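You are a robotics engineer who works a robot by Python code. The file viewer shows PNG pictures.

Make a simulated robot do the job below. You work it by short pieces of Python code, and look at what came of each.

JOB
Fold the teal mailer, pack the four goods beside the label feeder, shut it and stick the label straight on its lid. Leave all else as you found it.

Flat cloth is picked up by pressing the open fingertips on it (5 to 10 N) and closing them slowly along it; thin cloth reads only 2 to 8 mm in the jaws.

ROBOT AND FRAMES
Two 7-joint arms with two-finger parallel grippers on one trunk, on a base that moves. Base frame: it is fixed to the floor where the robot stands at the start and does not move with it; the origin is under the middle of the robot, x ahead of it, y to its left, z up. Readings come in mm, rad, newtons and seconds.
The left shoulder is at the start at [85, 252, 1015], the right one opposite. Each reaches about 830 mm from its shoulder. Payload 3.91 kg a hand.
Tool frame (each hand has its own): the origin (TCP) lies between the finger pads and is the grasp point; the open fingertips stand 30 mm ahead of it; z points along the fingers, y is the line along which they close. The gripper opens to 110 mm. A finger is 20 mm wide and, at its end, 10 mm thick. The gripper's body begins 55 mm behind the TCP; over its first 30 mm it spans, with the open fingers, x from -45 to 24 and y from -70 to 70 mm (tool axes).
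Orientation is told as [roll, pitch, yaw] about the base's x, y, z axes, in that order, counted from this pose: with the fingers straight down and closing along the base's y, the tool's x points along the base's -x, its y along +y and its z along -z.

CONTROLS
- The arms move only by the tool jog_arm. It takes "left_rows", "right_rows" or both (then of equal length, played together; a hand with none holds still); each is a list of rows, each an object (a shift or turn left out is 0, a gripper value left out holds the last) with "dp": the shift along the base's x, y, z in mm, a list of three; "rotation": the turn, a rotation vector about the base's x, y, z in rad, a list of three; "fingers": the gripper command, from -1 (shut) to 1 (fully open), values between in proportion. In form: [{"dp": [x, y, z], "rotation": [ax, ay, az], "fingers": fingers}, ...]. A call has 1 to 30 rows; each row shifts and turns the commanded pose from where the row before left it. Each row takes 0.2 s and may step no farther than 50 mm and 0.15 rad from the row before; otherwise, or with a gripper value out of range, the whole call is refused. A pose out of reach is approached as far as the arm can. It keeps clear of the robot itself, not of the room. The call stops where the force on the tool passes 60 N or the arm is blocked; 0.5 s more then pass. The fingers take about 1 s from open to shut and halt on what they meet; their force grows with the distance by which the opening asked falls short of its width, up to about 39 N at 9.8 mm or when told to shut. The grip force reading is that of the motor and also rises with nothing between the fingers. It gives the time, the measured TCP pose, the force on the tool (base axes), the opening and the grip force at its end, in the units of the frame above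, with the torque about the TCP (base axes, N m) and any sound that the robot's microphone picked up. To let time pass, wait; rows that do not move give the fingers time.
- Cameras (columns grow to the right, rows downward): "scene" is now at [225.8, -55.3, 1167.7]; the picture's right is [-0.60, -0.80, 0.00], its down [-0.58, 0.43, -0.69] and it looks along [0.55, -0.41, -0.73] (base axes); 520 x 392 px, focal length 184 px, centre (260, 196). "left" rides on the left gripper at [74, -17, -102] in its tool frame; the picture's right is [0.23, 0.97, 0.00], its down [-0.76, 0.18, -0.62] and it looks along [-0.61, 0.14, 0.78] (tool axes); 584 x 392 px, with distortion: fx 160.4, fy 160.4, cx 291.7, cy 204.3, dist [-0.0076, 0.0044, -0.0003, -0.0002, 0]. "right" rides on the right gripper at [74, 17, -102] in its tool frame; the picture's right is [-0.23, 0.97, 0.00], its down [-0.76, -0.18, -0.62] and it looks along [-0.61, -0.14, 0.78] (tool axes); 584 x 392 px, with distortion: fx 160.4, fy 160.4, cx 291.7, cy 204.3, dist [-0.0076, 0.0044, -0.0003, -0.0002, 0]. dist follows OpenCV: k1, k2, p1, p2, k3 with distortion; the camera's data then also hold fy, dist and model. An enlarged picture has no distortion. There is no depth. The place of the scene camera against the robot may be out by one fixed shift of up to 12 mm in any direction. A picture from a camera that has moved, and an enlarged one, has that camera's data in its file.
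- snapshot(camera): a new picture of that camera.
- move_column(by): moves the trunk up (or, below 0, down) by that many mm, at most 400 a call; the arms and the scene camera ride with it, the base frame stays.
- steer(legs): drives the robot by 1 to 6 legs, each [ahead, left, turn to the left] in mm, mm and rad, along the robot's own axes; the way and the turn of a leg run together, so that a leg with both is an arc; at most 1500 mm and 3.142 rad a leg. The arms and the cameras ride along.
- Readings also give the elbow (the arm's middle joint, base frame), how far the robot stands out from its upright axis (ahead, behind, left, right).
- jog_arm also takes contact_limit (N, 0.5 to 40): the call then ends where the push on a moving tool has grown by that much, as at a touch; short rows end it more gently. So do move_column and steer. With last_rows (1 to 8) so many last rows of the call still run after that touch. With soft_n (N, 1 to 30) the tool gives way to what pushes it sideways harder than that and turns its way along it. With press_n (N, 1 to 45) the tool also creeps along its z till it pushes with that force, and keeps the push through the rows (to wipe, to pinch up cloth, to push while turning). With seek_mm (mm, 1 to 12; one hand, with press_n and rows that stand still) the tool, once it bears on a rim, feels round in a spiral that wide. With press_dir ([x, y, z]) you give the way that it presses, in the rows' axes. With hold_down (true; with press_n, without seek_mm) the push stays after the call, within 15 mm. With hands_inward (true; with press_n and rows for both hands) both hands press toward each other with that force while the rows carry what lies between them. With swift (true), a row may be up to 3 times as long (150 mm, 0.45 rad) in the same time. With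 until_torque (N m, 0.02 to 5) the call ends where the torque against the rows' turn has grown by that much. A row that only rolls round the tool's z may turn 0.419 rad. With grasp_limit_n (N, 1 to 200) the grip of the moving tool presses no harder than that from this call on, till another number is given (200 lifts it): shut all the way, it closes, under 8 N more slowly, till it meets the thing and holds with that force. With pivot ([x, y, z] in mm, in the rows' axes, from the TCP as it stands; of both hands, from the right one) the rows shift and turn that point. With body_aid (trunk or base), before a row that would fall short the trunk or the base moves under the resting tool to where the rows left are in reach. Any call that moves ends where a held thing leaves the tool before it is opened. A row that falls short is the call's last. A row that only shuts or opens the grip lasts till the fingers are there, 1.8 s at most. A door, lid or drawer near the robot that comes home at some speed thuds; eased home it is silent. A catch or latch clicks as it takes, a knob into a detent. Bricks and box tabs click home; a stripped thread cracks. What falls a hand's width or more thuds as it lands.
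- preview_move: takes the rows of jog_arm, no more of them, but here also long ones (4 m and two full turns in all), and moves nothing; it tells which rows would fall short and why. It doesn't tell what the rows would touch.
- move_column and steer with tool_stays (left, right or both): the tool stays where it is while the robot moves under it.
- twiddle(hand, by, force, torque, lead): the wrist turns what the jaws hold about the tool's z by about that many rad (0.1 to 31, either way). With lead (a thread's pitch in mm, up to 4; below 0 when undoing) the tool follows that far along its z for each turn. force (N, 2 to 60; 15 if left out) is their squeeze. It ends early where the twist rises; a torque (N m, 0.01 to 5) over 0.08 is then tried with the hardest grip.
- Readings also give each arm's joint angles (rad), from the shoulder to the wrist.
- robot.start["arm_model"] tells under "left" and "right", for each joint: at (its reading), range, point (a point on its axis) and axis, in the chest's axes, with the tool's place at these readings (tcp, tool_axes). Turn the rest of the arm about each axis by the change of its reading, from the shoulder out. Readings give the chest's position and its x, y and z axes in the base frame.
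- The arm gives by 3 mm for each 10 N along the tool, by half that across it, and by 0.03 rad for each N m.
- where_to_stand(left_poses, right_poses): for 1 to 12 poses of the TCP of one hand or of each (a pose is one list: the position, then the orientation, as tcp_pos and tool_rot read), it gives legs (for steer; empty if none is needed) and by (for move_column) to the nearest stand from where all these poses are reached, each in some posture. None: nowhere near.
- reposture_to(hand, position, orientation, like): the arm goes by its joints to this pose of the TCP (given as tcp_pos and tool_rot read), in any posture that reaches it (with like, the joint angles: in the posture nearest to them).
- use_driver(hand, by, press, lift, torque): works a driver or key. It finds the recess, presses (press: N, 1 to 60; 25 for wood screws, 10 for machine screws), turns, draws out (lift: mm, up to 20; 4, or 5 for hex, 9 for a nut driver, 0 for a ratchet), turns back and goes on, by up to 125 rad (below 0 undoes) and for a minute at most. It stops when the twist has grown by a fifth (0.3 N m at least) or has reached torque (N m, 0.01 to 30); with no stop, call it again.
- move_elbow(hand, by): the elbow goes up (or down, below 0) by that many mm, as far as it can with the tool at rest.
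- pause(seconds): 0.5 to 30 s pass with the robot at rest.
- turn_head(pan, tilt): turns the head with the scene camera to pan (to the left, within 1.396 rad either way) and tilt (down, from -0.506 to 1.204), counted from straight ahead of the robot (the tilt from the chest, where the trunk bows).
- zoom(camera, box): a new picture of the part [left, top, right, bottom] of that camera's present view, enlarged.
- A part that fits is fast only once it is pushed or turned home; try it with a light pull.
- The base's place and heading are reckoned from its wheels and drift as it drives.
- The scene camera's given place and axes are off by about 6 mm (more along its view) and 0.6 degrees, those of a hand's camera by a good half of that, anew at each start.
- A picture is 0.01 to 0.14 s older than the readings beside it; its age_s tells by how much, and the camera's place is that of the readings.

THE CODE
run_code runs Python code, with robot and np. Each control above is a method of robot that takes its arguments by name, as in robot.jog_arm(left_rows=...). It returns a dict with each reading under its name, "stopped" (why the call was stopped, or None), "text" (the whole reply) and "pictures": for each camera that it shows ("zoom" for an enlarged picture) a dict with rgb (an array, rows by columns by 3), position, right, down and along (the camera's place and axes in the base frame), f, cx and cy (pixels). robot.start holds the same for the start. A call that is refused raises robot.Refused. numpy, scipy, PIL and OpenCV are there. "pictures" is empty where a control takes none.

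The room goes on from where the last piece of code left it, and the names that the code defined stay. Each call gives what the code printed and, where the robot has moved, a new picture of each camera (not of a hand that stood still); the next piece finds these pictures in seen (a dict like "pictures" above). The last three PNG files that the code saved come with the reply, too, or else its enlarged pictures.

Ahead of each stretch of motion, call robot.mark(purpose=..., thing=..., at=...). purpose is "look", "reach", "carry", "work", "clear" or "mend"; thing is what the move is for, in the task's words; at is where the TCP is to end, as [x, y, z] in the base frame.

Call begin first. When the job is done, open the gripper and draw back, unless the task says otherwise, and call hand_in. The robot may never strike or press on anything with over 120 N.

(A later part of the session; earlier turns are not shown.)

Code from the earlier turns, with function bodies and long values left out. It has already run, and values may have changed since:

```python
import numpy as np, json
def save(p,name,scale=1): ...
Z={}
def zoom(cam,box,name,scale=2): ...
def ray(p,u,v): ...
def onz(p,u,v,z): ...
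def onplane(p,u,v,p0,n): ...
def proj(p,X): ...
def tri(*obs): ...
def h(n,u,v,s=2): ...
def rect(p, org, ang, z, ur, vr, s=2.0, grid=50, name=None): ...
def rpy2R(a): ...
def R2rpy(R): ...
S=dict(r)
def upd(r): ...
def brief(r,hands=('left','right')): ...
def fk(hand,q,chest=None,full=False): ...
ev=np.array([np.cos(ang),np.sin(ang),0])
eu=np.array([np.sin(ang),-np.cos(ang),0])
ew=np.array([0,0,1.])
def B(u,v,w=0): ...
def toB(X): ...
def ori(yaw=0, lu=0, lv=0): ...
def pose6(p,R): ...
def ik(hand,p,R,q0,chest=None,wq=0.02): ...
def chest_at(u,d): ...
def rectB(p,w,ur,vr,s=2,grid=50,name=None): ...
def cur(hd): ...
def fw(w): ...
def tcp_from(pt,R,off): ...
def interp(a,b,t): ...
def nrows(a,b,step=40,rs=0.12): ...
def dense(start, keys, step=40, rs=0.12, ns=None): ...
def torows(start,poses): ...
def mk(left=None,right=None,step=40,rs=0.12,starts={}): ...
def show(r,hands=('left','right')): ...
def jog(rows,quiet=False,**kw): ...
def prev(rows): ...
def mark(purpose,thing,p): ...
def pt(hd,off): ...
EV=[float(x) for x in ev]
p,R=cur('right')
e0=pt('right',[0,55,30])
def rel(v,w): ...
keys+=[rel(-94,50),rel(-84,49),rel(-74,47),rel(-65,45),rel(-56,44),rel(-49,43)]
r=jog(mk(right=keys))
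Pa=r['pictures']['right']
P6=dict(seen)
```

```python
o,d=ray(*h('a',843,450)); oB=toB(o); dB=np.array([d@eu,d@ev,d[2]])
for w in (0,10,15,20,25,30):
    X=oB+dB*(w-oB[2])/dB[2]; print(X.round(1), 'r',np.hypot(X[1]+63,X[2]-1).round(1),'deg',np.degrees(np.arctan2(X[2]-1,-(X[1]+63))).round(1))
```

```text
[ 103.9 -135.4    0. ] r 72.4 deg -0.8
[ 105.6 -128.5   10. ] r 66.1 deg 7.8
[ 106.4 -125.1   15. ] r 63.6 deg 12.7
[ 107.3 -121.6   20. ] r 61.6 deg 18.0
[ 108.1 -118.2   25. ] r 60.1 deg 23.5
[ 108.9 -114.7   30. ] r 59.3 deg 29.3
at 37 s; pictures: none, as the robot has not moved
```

```python
RF=ori(90,0,-3)
def padR(u,v,w,R=RF,y=55): return (tcp_from(B(u,v,w),R,[0,y,30]),R)
mark('mend','teal mailer, front wall edge',padR(60,-128,2)[0])
keys=[padR(60,-90,42),padR(60,-122,33),padR(60,-132,20),padR(60,-130,6),padR(60,-127,2.5)]
r=jog(mk(right=keys)); print(pt('right',[0,55,30]))
keys=[]
for th in [15,19,24,30,37,45,53,62,72,82]:
    t=np.radians(th); keys.append(padR(60,-63-63*np.cos(t)+1.8,1+63*np.sin(t)-15))
keys+=[padR(60,-62,47),padR(60,-53,45),padR(60,-46,43)]
mark('work','teal mailer, fold the front wall up',keys[-1][0])
r=jog(mk(right=keys)); print(pt('right',[0,55,30]));show(r,['left'])
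```

```text
t 38.9 stopped: None {}
  right tcpB [ 59.3 -72.9  34.8] tipB [ 59.3 -71.3   4.8] F_uvw [-0.5  0.4  0.4] T [-0.01  0.02  0.03] w 110.1 g 0.0 q [ 1.93  0.42 -1.8   2.1   1.34 -1.39  0.15]
  TEXT: ['left_still pressing with: 32', "right joints allow a turn about the tool's z of: [3.142, -3.142]"]
[  59.2 -126.3    1.9]
t 42.0 stopped: None {}
  right tcpB [60.6  4.7 79.3] tipB [60.6  6.  49.3] F_uvw [ 0.4 -3.   3.4] T [-0.28 -0.03  0.08] w 110.1 g 0.1 q [ 1.99  0.41 -1.7   1.86  1.49 -1.44 -0.11]
  TEXT: ['left_still pressing with: 32', "right joints allow a turn about the tool's z of: [3.142, -2.793]"]
[ 60.4 -49.   47. ]
t 42.0 stopped: None {}
  left tcpB [-43.5   0.7  32.2] tipB [-32.9   5.9   4.6] F_uvw [-4.6 -1.  32.2] T [-0.13 -0.03 -0.04] w 0.0 g 30.7 q [ 1.74  0.58 -1.61  2.    1.16 -1.11  1.44]
  TEXT: ['left_still pressing with: 32', "right joints allow a turn about the tool's z of: [3.142, -2.793]"]
at 42 s; pictures: scene
```

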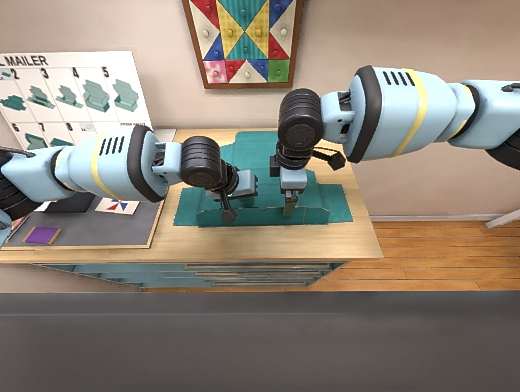

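```python
def snap(c): return robot.snapshot(camera=c)['pictures'][c]
Pa=snap('right'); save(Pa,'a.png',2)
p,R=cur('right')
mark('clear','teal mailer, front wall',p-ev*32)
r=jog(mk(right=[(p-ev*32+ew*2,R)],step=11)); print(pt('right',[0,55,30]))
Pb=snap('right'); save(Pb,'b.png',2)
```

```text
t 43.0 stopped: None {}
  right tcpB [ 59.8 -26.3  78.6] tipB [ 59.8 -24.7  48.6] F_uvw [-0.7 -1.5 -0.8] T [ 0.05  0.01 -0.01] w 110.1 g 0.0 q [ 2.    0.43 -1.72  1.98  1.47 -1.44 -0.01]
  TEXT: ['left_still pressing with: 32', "right joints allow a turn about the tool's z of: [2.967, -2.967]"]
[ 59.5 -79.6  45.7]
at 43 s; pictures: scene, right, a.png, b.png
```

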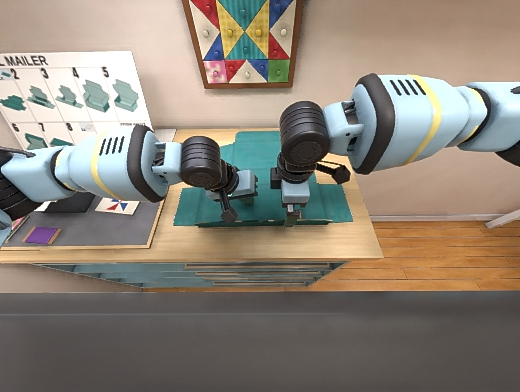

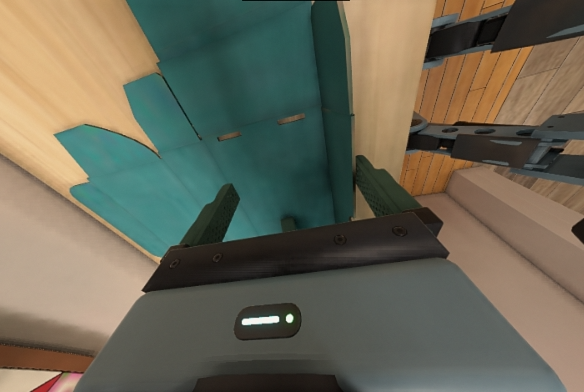

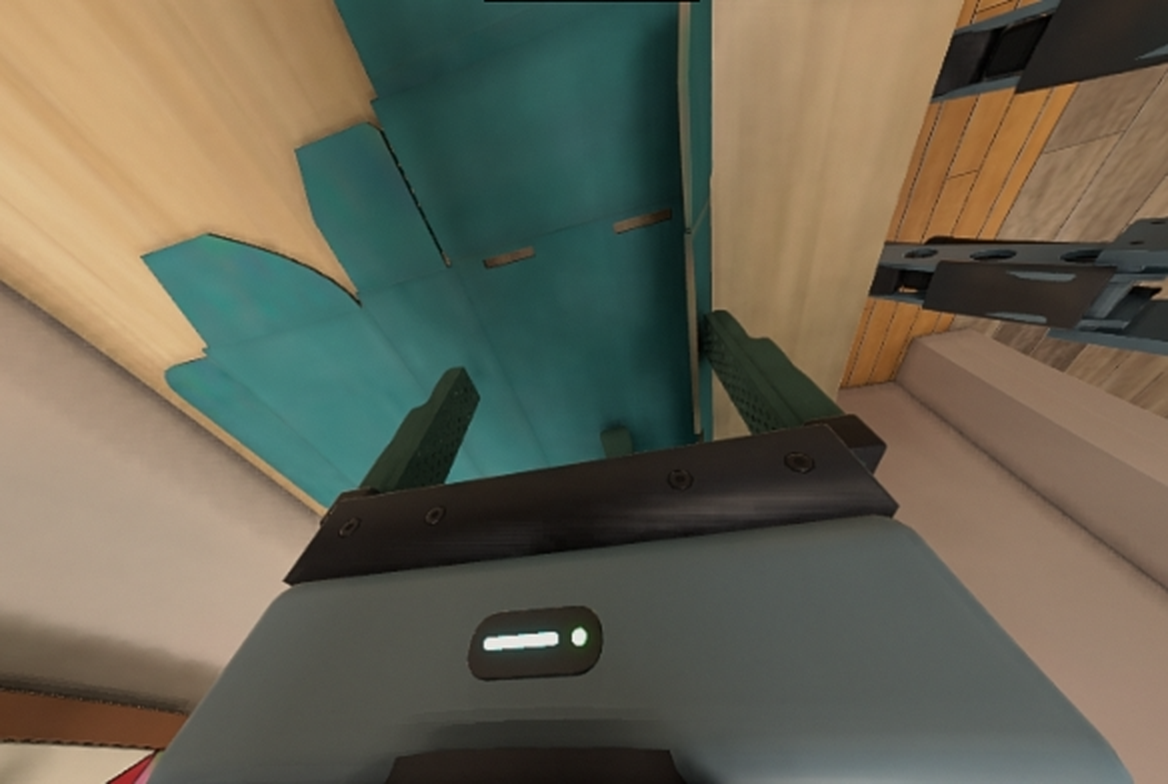

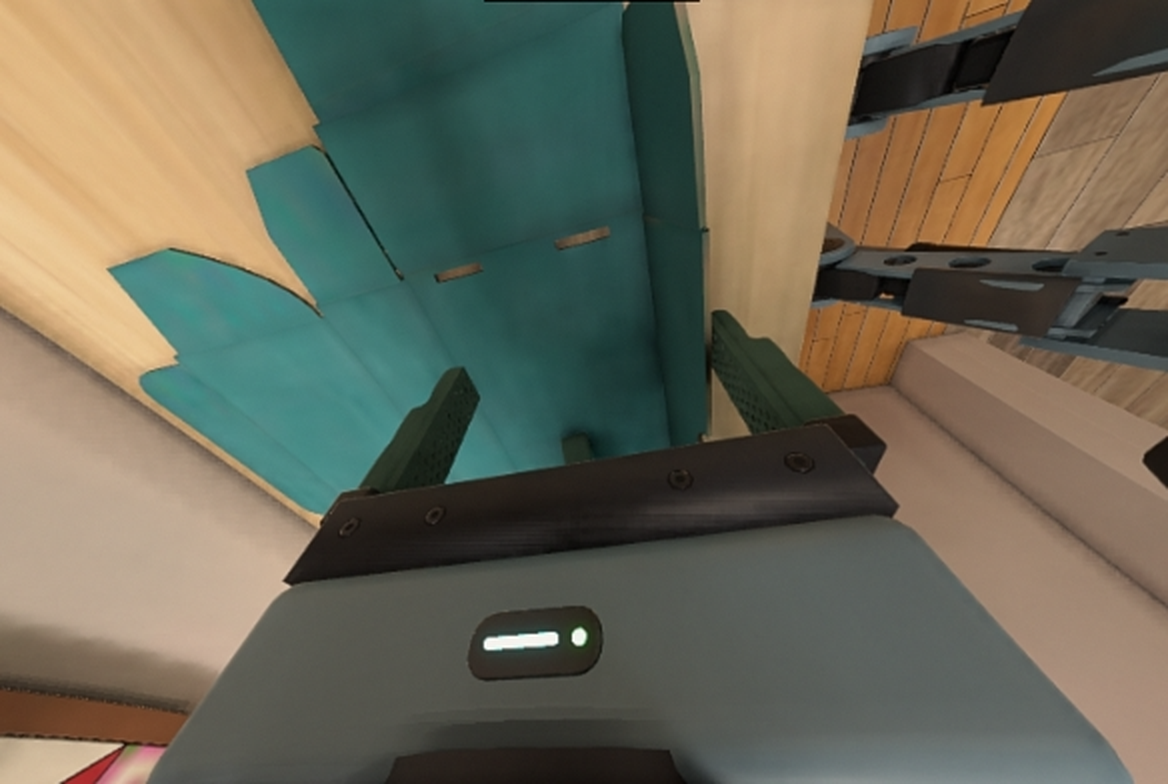

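```python
def rayB(p,u,v):
    o,d=ray(p,u,v); return toB(o),np.array([d@eu,d@ev,d[2]])
def onu(p,u,v,uu):
    o,d=rayB(p,u,v); return (o+d*(uu-o[0])/d[0]).round(1)
def onw(p,u,v,ww):
    o,d=rayB(p,u,v); return (o+d*(ww-o[2])/d[2]).round(1)
def onv(p,u,v,vv):
    o,d=rayB(p,u,v); return (o+d*(vv-o[1])/d[1]).round(1)
for P,(u,v) in((Pa,(689,231)),(Pb,(706,230))):
    for w in (56,59,62,65):
        X=onw(P,u/2,v/2,w); print(X,np.hypot(X[1]+63,X[2]-1).round(1),np.degrees(np.arctan2(X[2]-1,-(X[1]+63))).round(1))
zoom('right',[320,100,400,220],'a')
print(onw(Pb,645/2,216/2,1))
```

```text
[104.8 -40.8  56. ] 59.3 112.0
[105.4 -40.2  59. ] 62.3 111.5
[106.1 -39.6  62. ] 65.3 111.0
[106.8 -39.   65. ] 68.4 110.6
[104.6 -77.9  56. ] 57.0 74.8
[105.3 -77.2  59. ] 59.7 76.2
[106.  -76.5  62. ] 62.5 77.5
[106.7 -75.8  65. ] 65.3 78.7
[104.2 -62.8   1. ]
at 43 s; pictures: a.png
```

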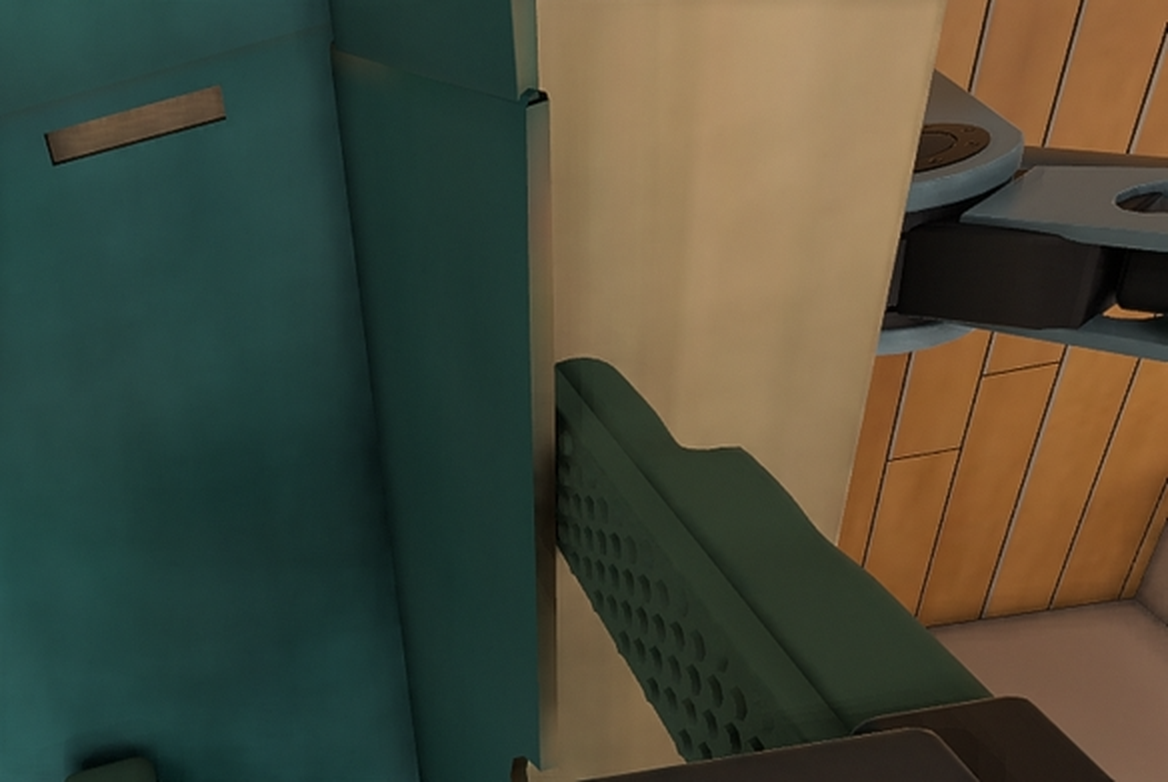

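```python
p,R=cur('right')
r=jog(mk(right=[(p-ev*26-ew*8,R)],step=9)); print(pt('right',[0,55,30]))
Pb=snap('right'); save(Pb,'b.png',2)
```

```text
t 44.2 stopped: None {}
  right tcpB [ 59.5 -51.3  71.1] tipB [ 59.5 -49.7  41.1] F_uvw [-0.5 -0.4 -0.3] T [0.01 0.01 0.  ] w 110.1 g 0.0 q [ 1.98  0.43 -1.73  2.06  1.44 -1.44  0.08]
  TEXT: ['left_still pressing with: 32', "right joints allow a turn about the tool's z of: [2.967, -2.967]"]
[  59.3 -104.6   38.1]
at 44 s; pictures: scene, right, b.png
```

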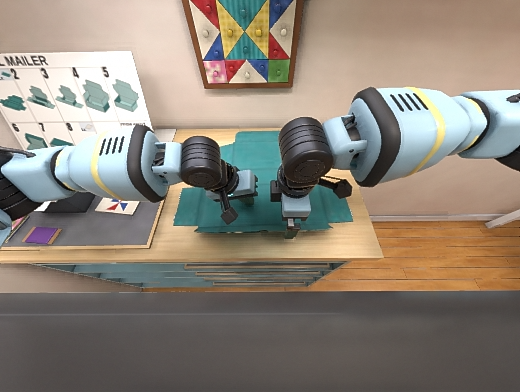

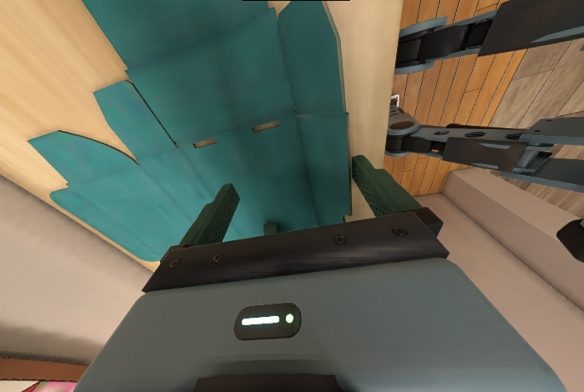

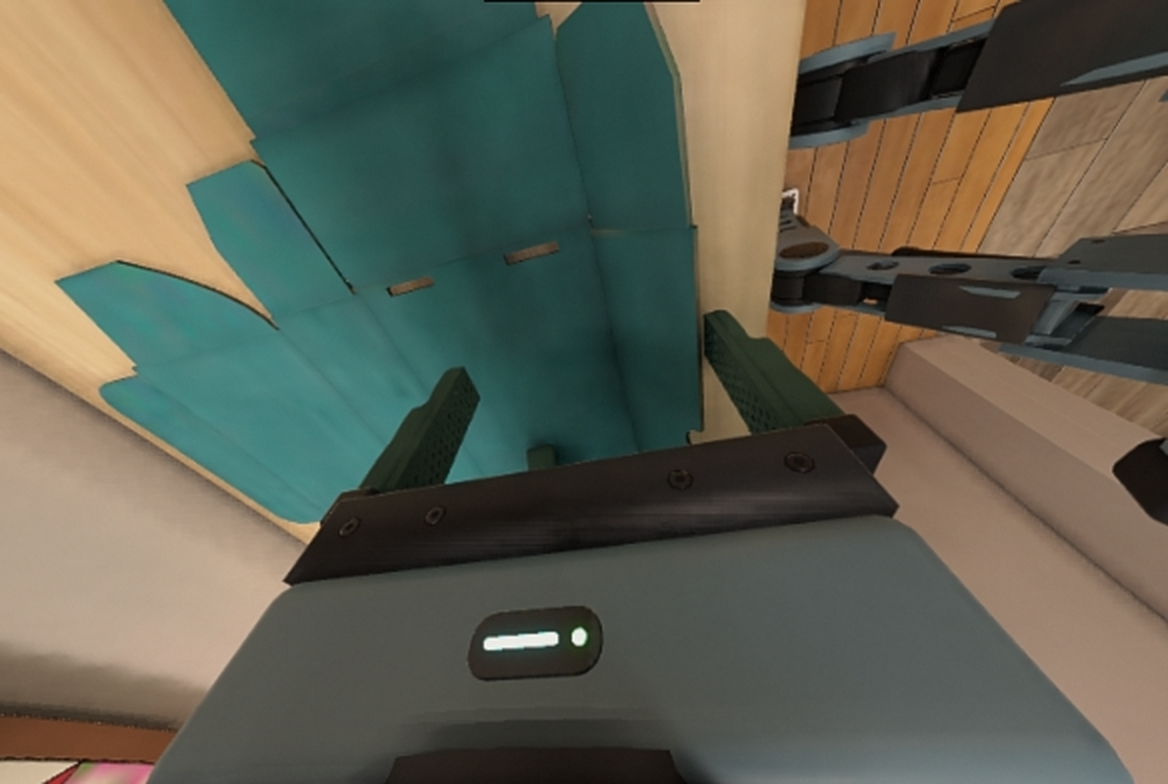

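```python
for w in (46,49,52,55):
    X=onw(Pb,695/2,226/2,w); print(X,np.hypot(X[1]+63,X[2]-1).round(1),np.degrees(np.arctan2(X[2]-1,-(X[1]+63))).round(1))
zoom('right',[320,100,400,220],'a')
```

```text
[ 106.2 -100.    46. ] 58.3 50.6
[106.8 -99.4  49. ] 60.2 52.8
[107.5 -98.7  52. ] 62.3 55.0
[108.2 -98.1  55. ] 64.4 57.0
at 44 s; pictures: a.png
```

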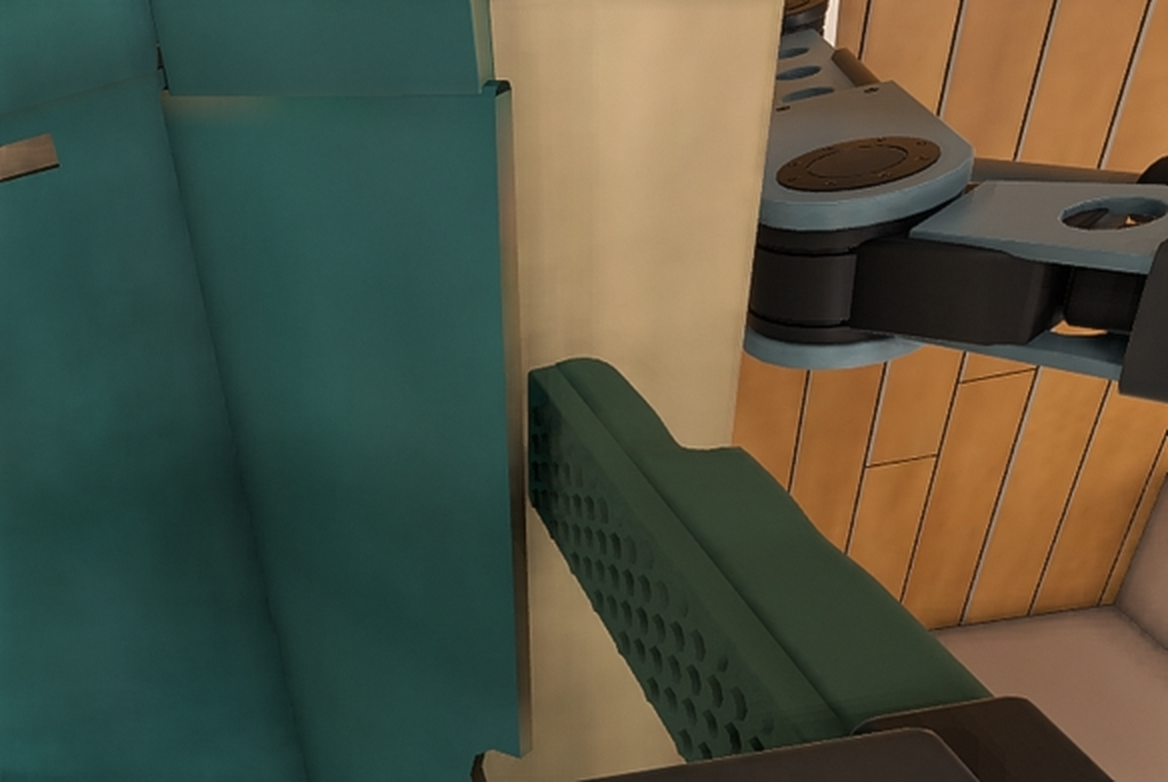

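```python
RBk=ori(88,0,3)
def padB(u,v,w,R=RBk): return padR(u,v,w,R,-55)
p,R=cur('right')
keys=[(p+ew*32-ev*2,R),(B(85,30,112),ori(89,0,0)),padB(110,259,28)]
rows=mk(right=keys+[padB(110,259,0)]);prev(rows)
mark('reach','teal mailer, lid and back wall',keys[-1][0])
r=jog(mk(right=keys)); print(pt('right',[0,-55,30]))
Pa=snap('right');rectB(Pa,1,(40,200),(100,330),s=4.5,grid=10,name='a.png')
```

```text
{'right_rows': 10} every row is in reach
t 47.2 stopped: None {}
  right tcpB [108.9 206.6  62. ] tipB [109.  205.1  32. ] F_uvw [ 0.   0.2 -0.1] T [-0.02  0.01 -0.03] w 110.1 g 0.2 q [ 1.9   0.09 -1.63  0.68  1.6  -1.51 -0.96]
  TEXT: ['left_still pressing with: 32', "right joints allow a turn about the tool's z of: [3.84, -1.92]"]
[110.6 260.   29.2]
at 47 s; pictures: scene, right, a.png
```

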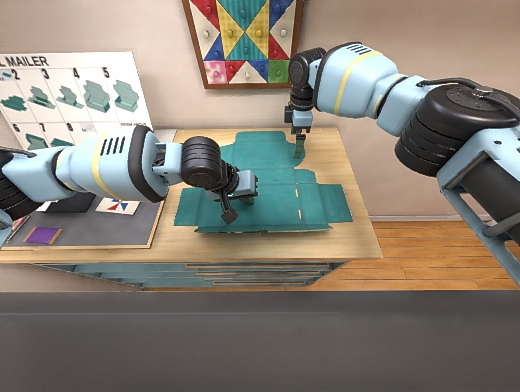

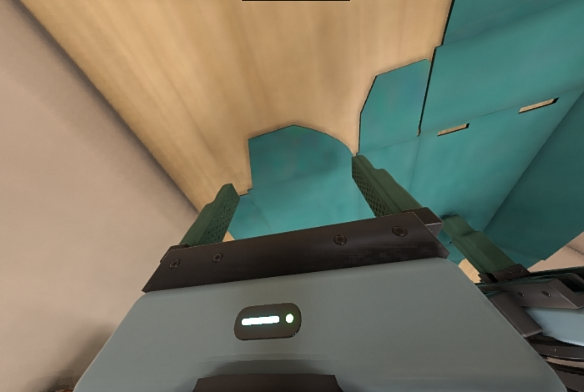

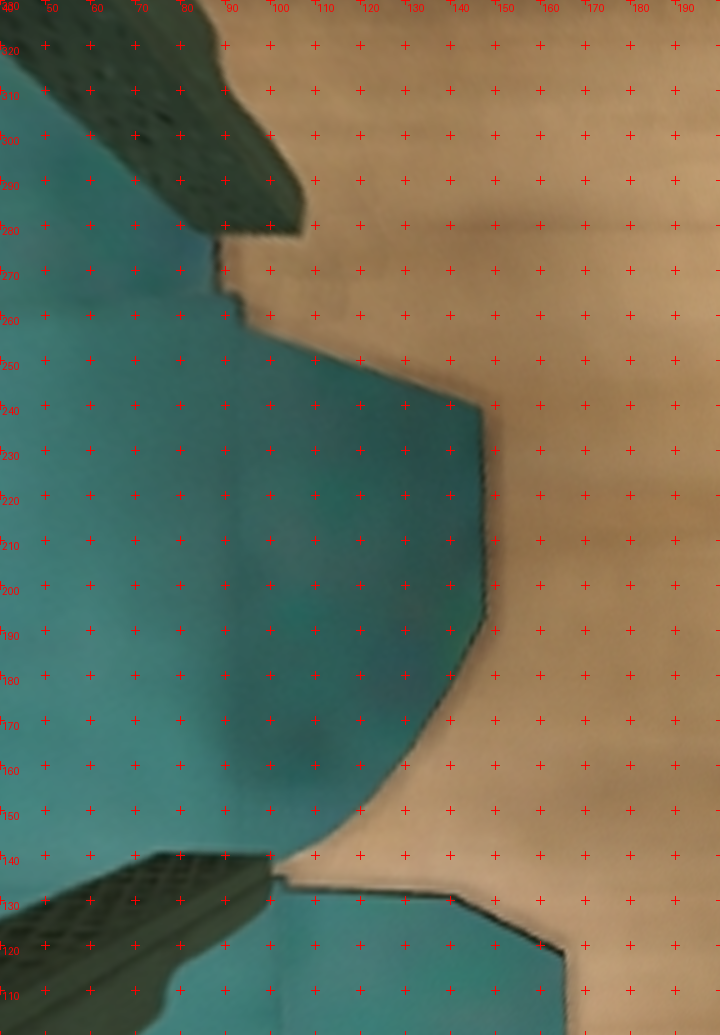

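```python
rectB(Pa,1,(-40,260),(-100,330),s=2.6,grid=50,name='a.png')
show(r,['left']);print(S['chest position'],S['robot x, y, heading'],Pa['position'],Pa['age_s'])
p,R=cur('right');print(p+R@np.array([74,17,-102]))
zoom('scene',[165,120,361,262],'e1');rectB(Z['e1'],1,(-280,300),(-170,350),name='b.png')
```

```text
t 47.2 stopped: None {}
  left tcpB [-43.5   0.8  32.2] tipB [-32.8   6.    4.6] F_uvw [-3.9 -1.5 33.4] T [-0.16 -0.05 -0.02] w 0.0 g 30.4 q [ 1.73  0.58 -1.61  2.    1.16 -1.11  1.44]
  TEXT: ['left_still pressing with: 32', "right joints allow a turn about the tool's z of: [3.84, -1.92]"]
[83.0, -162.9, 1172.2] [46.6, -156.6, -0.252] [ 617.5 -487.3 1017.4] 0.055
[ 616.74925622 -487.43893947 1016.17615008]
at 47 s; pictures: a.png, e1.png, b.png
```

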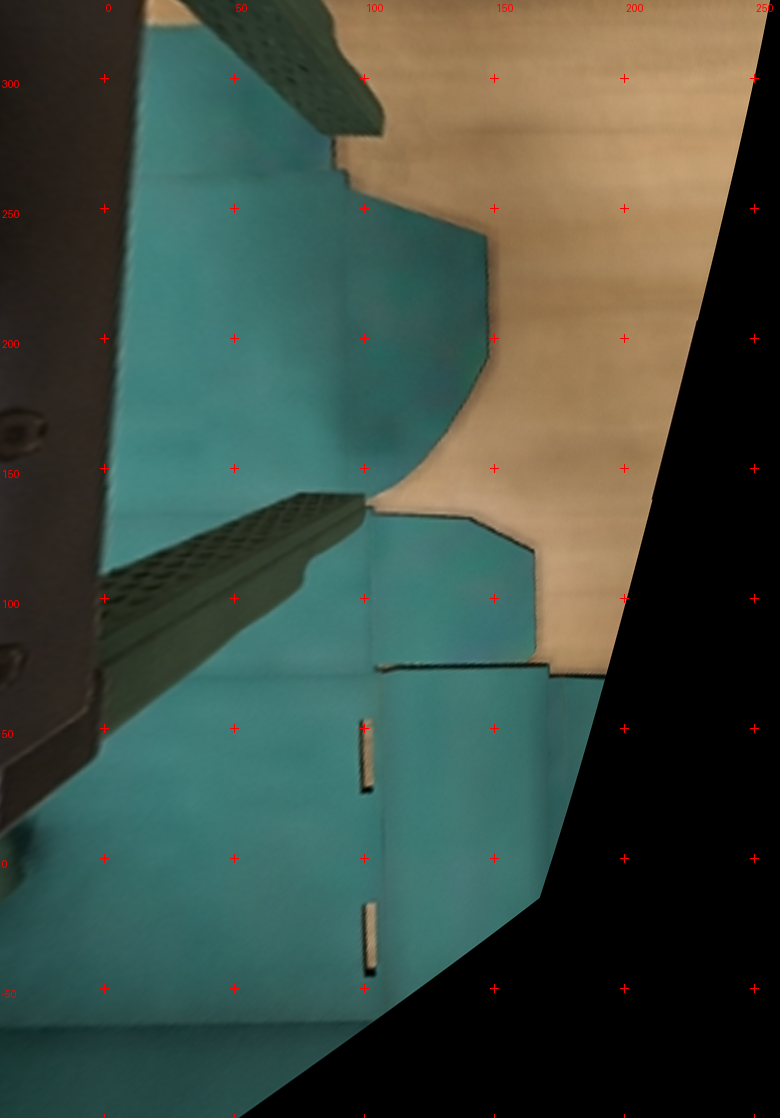

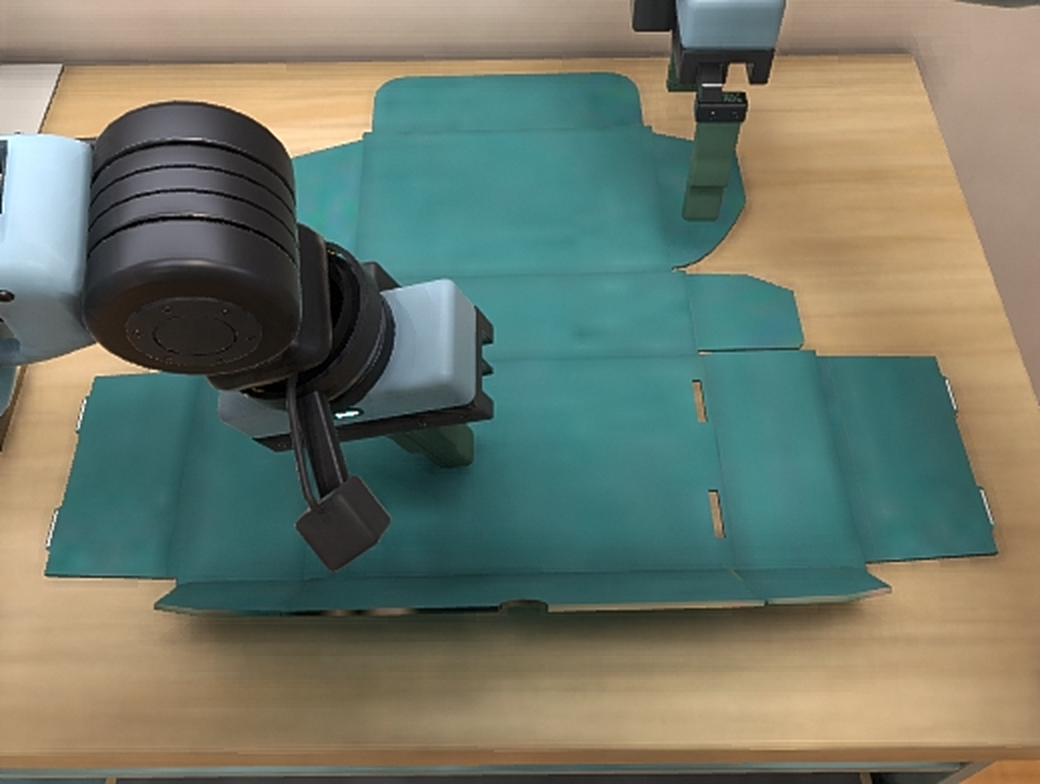

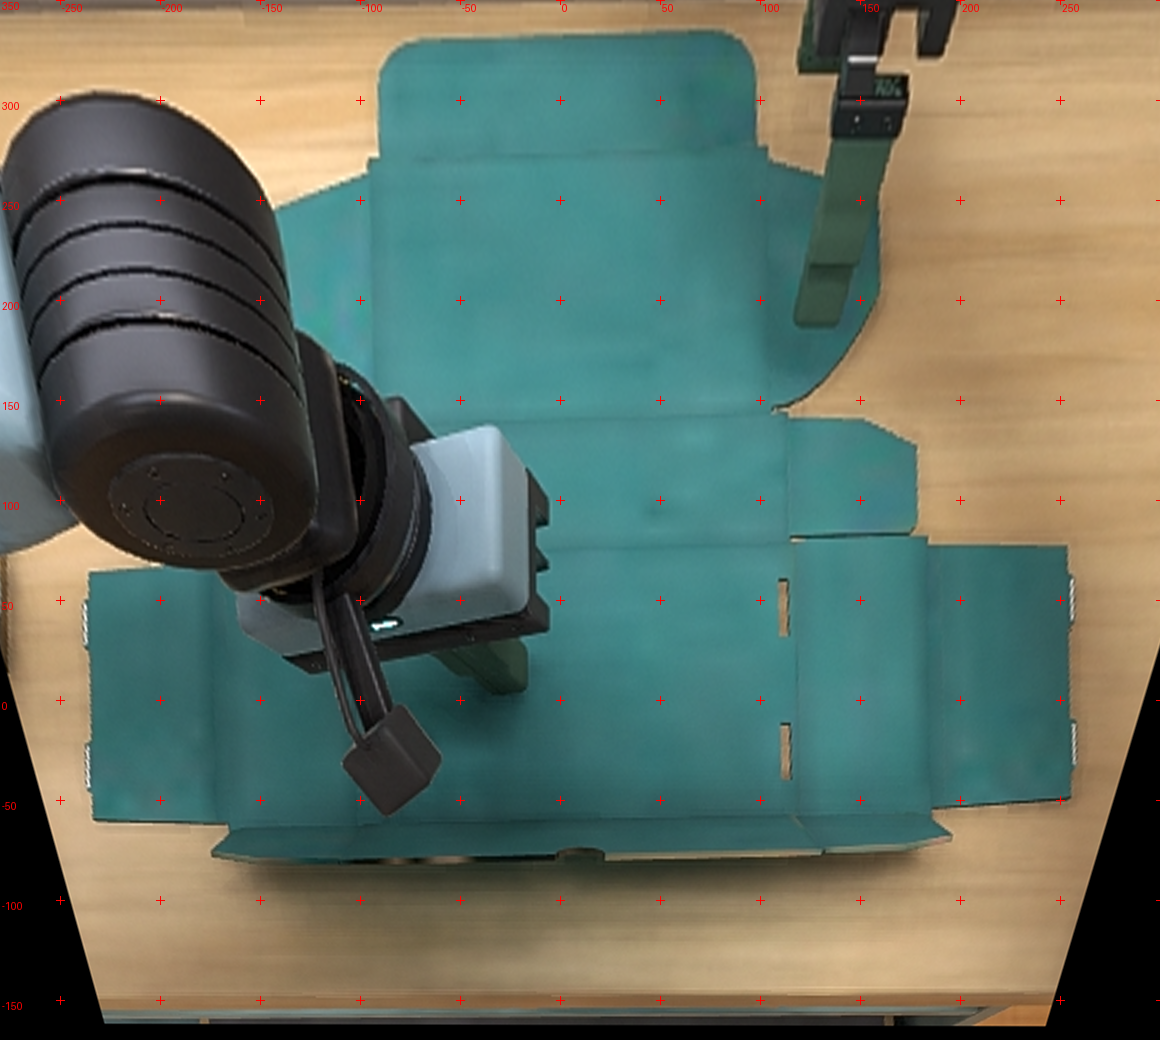

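```python
RBk=ori(88,0,2.5)
k=padB(108,261,5,RBk)
r=jog(mk(right=[k],step=20),quiet=True)
r=jog(mk(right=[(k[0]-ew*11,k[1])],step=2),contact_limit=3)
print(pt('right',[0,-55,30]),pt('right',[0,55,30]))
mark('work','teal mailer, fold the back wall up',cur('right')[0]+[0,0,20])
NEV=[float(-x) for x in ev]
r=jog({'right_rows':[{}]*6},press_n=7,press_dir=NEV)
print(pt('right',[0,-55,30]))
zoom('right',[190,140,300,240],'a')
```

```text
t 49.5 stopped: stopped in row 5 (right hand): the force on the tool changed by as much as was asked; the commanded pose now lies on the row's line, as far along as the tool got {}
  right tcpB [105.9 207.1  31.2] tipB [105.8 205.7   1.2] F_uvw [-0.   0.4 -0.6] T [0.01 0.01 0.  ] w 110.1 g 0.0 q [ 1.85  0.07 -1.63  0.63  1.57 -1.46 -0.96]
  TEXT: ['left_still pressing with: 32', "right joints allow a turn about the tool's z of: [3.84, -1.92]", "stopped in row 5 (right hand): the force on the tool changed by as much as was asked; the commanded pose now lies on the row's line, as far along as the tool got"]
[107.8 260.6  -1.3] [103.8 150.8   3.8]
t 51.1 stopped: None {}
  right tcpB [104.7 198.8  32.4] tipB [104.6 197.7   2.4] F_uvw [-0.5  6.5 -0.6] T [ 0.15  0.04 -0.02] w 110.1 g 0.3 q [ 1.85  0.12 -1.63  0.75  1.56 -1.45 -0.9 ]
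  TEXT: ['left_mean force: [-0.65, 4.37, 33.0]', 'left_still pressing with: 32', 'right_mean force: [2.31, -0.1, -0.06]', "right joints allow a turn about the tool's z of: [3.84, -2.094]"]
[106.9 252.6   0.3]
at 51 s; pictures: scene, right, a.png
```

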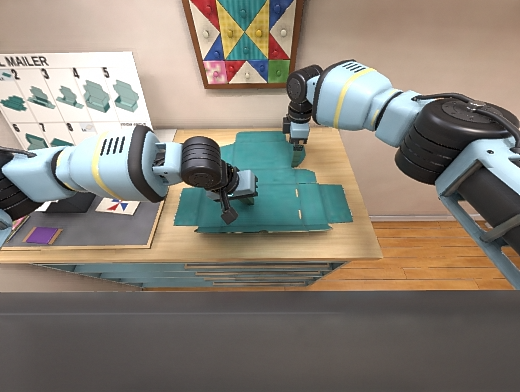

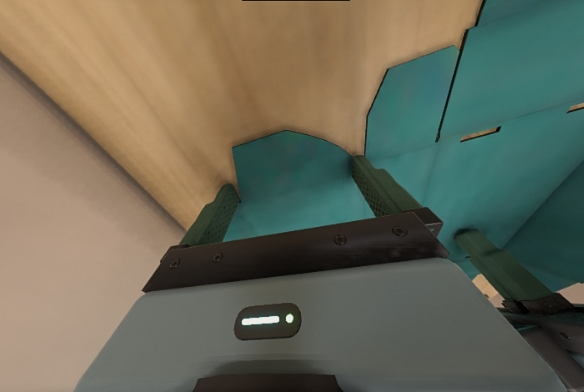

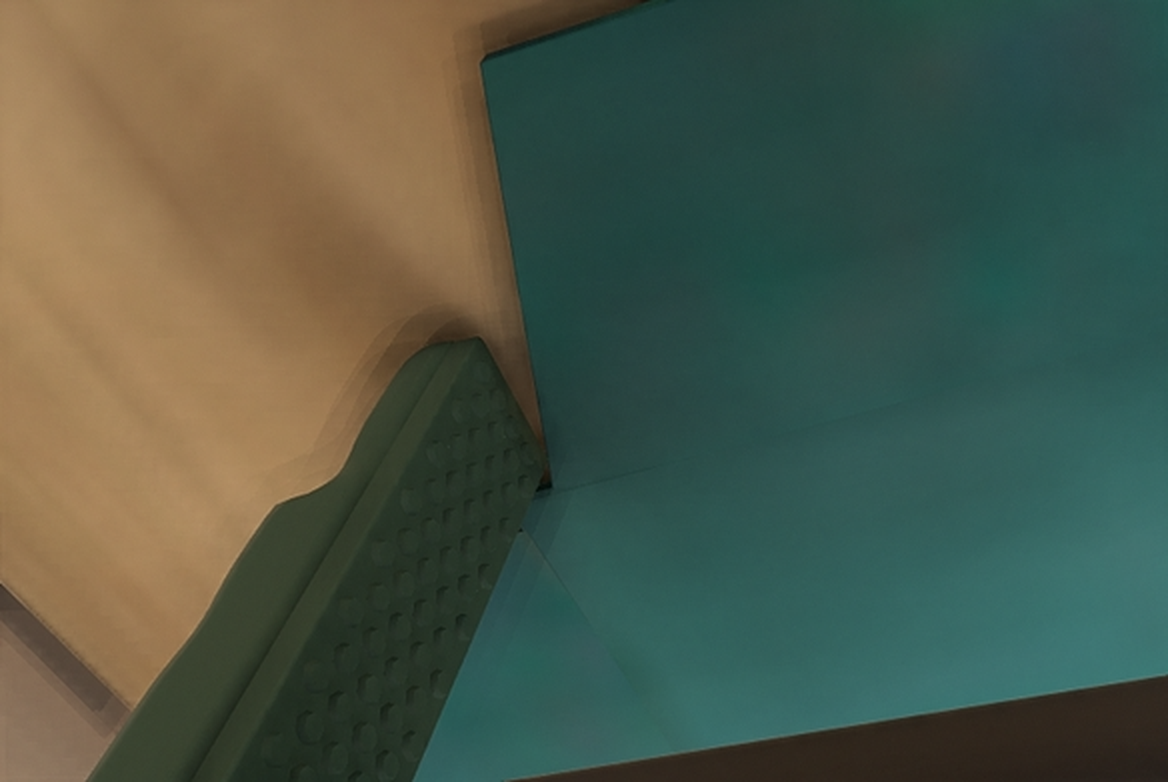

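```python
r=jog({'right_rows':[{'dp':[0,0,d]} for d in [-1.2,-1.0,0,0.8,1,1.2,1.5,2,2.5,3,3.5,4,4]]},press_n=7,press_dir=NEV)
print(pt('right',[0,-55,30]))
zoom('right',[190,140,300,240],'a')
```

```text
t 54.1 stopped: None {}
  right tcpB [105.9 197.5  52.3] tipB [105.9 196.3  22.3] F_uvw [1.8 4.5 0.4] T [ 0.15 -0.03 -0.12] w 110.1 g 0.5 q [ 1.88  0.14 -1.61  0.79  1.56 -1.49 -0.87]
  TEXT: ['left_still pressing with: 32', "right joints allow a turn about the tool's z of: [3.84, -2.094]"]
[108.2 251.2  20.2]
at 54 s; pictures: scene, right, a.png
```

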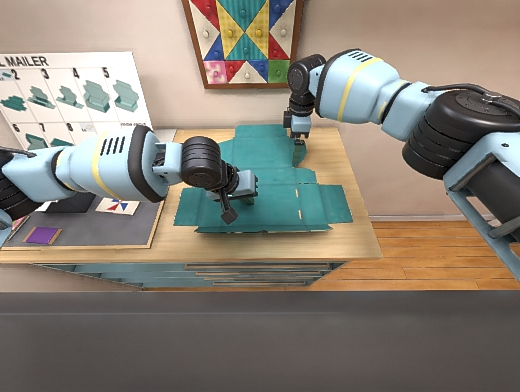

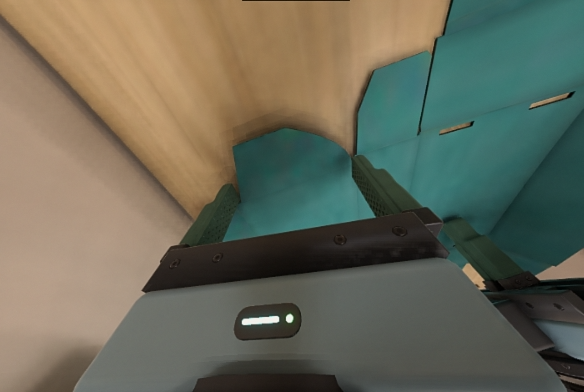

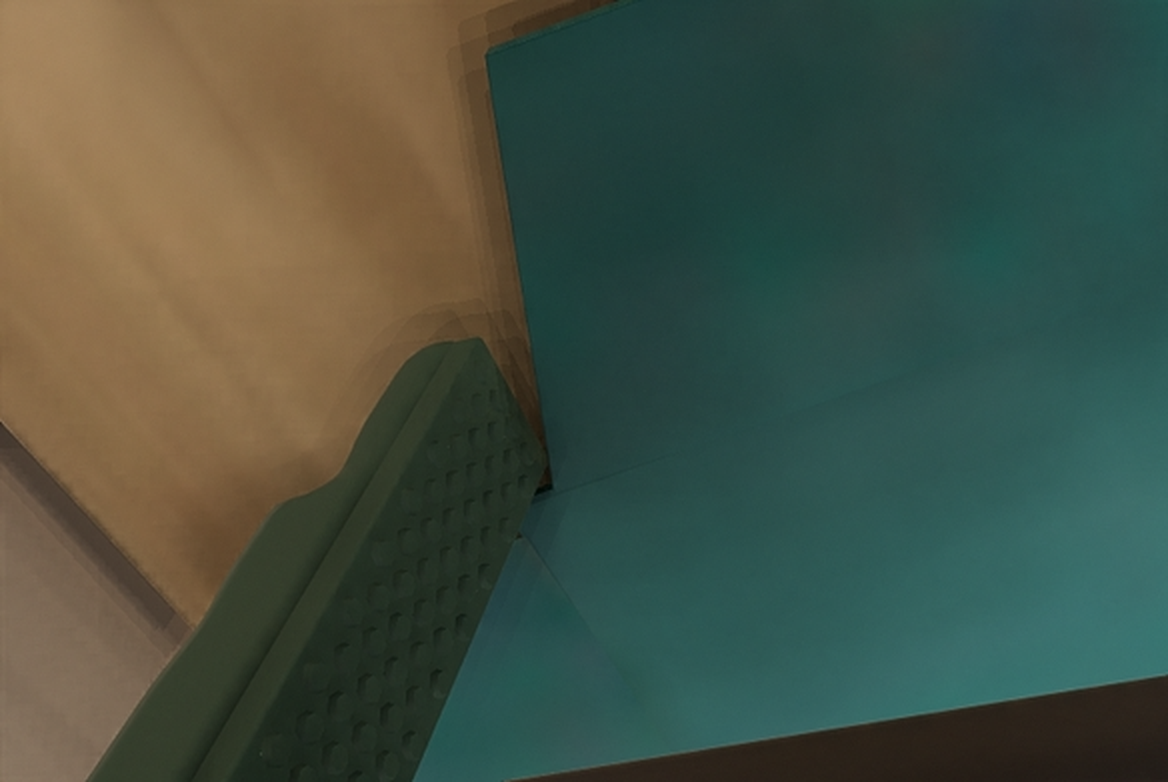

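```python
ths=np.radians([6.3,7.8,9.6,11.8,14.3,17,20,23,26,29,32,35,38,41,44,47])
rows=[{'dp':list(map(float,ev*183*(np.cos(b)-np.cos(a))+ew*183*(np.sin(b)-np.sin(a))))} for a,b in zip(ths[:-1],ths[1:])]
mark('work','teal mailer, fold the back wall up',cur('right')[0]+[0,0,114]-ev*57)
r=jog({'right_rows':rows},press_n=7,press_dir=NEV)
print(pt('right',[0,-55,30]));show(r,['left'])
```

```text
t 57.5 stopped: None {}
  right tcpB [105.  127.  167.1] tipB [104.9 125.7 137.1] F_uvw [ 0.3 -0.   0.5] T [ 0.   -0.02  0.01] w 110.1 g 0.0 q [ 2.03  0.35 -1.5   1.31  1.62 -1.68 -0.57]
  TEXT: ['left_still pressing with: 32', "right joints allow a turn about the tool's z of: [3.491, -2.443]"]
[106.9 180.6 134.7]
t 57.5 stopped: None {}
  left tcpB [-43.2   0.5  32.2] tipB [-32.5   5.6   4.6] F_uvw [-2.7 -2.2 33.1] T [-0.18 -0.07 -0.05] w 0.0 g 29.9 q [ 1.73  0.58 -1.61  2.    1.16 -1.11  1.44]
  TEXT: ['left_still pressing with: 32', "right joints allow a turn about the tool's z of: [3.491, -2.443]"]
at 58 s; pictures: scene, right
```

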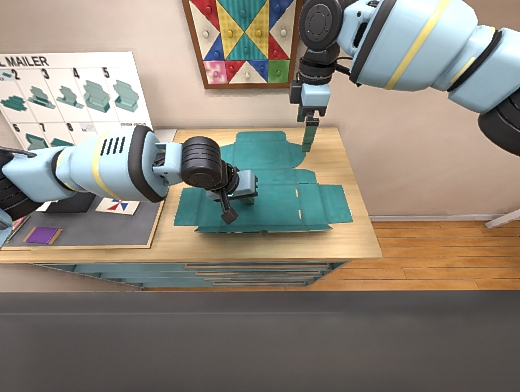

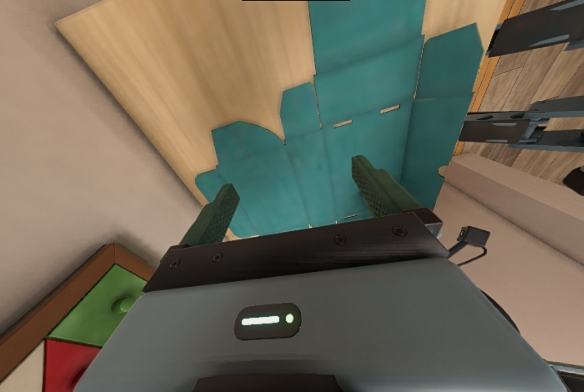

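```python
Pa=snap('right');rectB(Pa,1,(-40,260),(-100,350),s=2.4,grid=50,name='a.png')
zoom('scene',[165,120,361,262],'e1');rectB(Z['e1'],1,(-280,300),(-170,370),name='b.png')
zoom('right',[180,70,330,220],'c')
```

```text
at 58 s; pictures: e1.png, b.png, c.png
```

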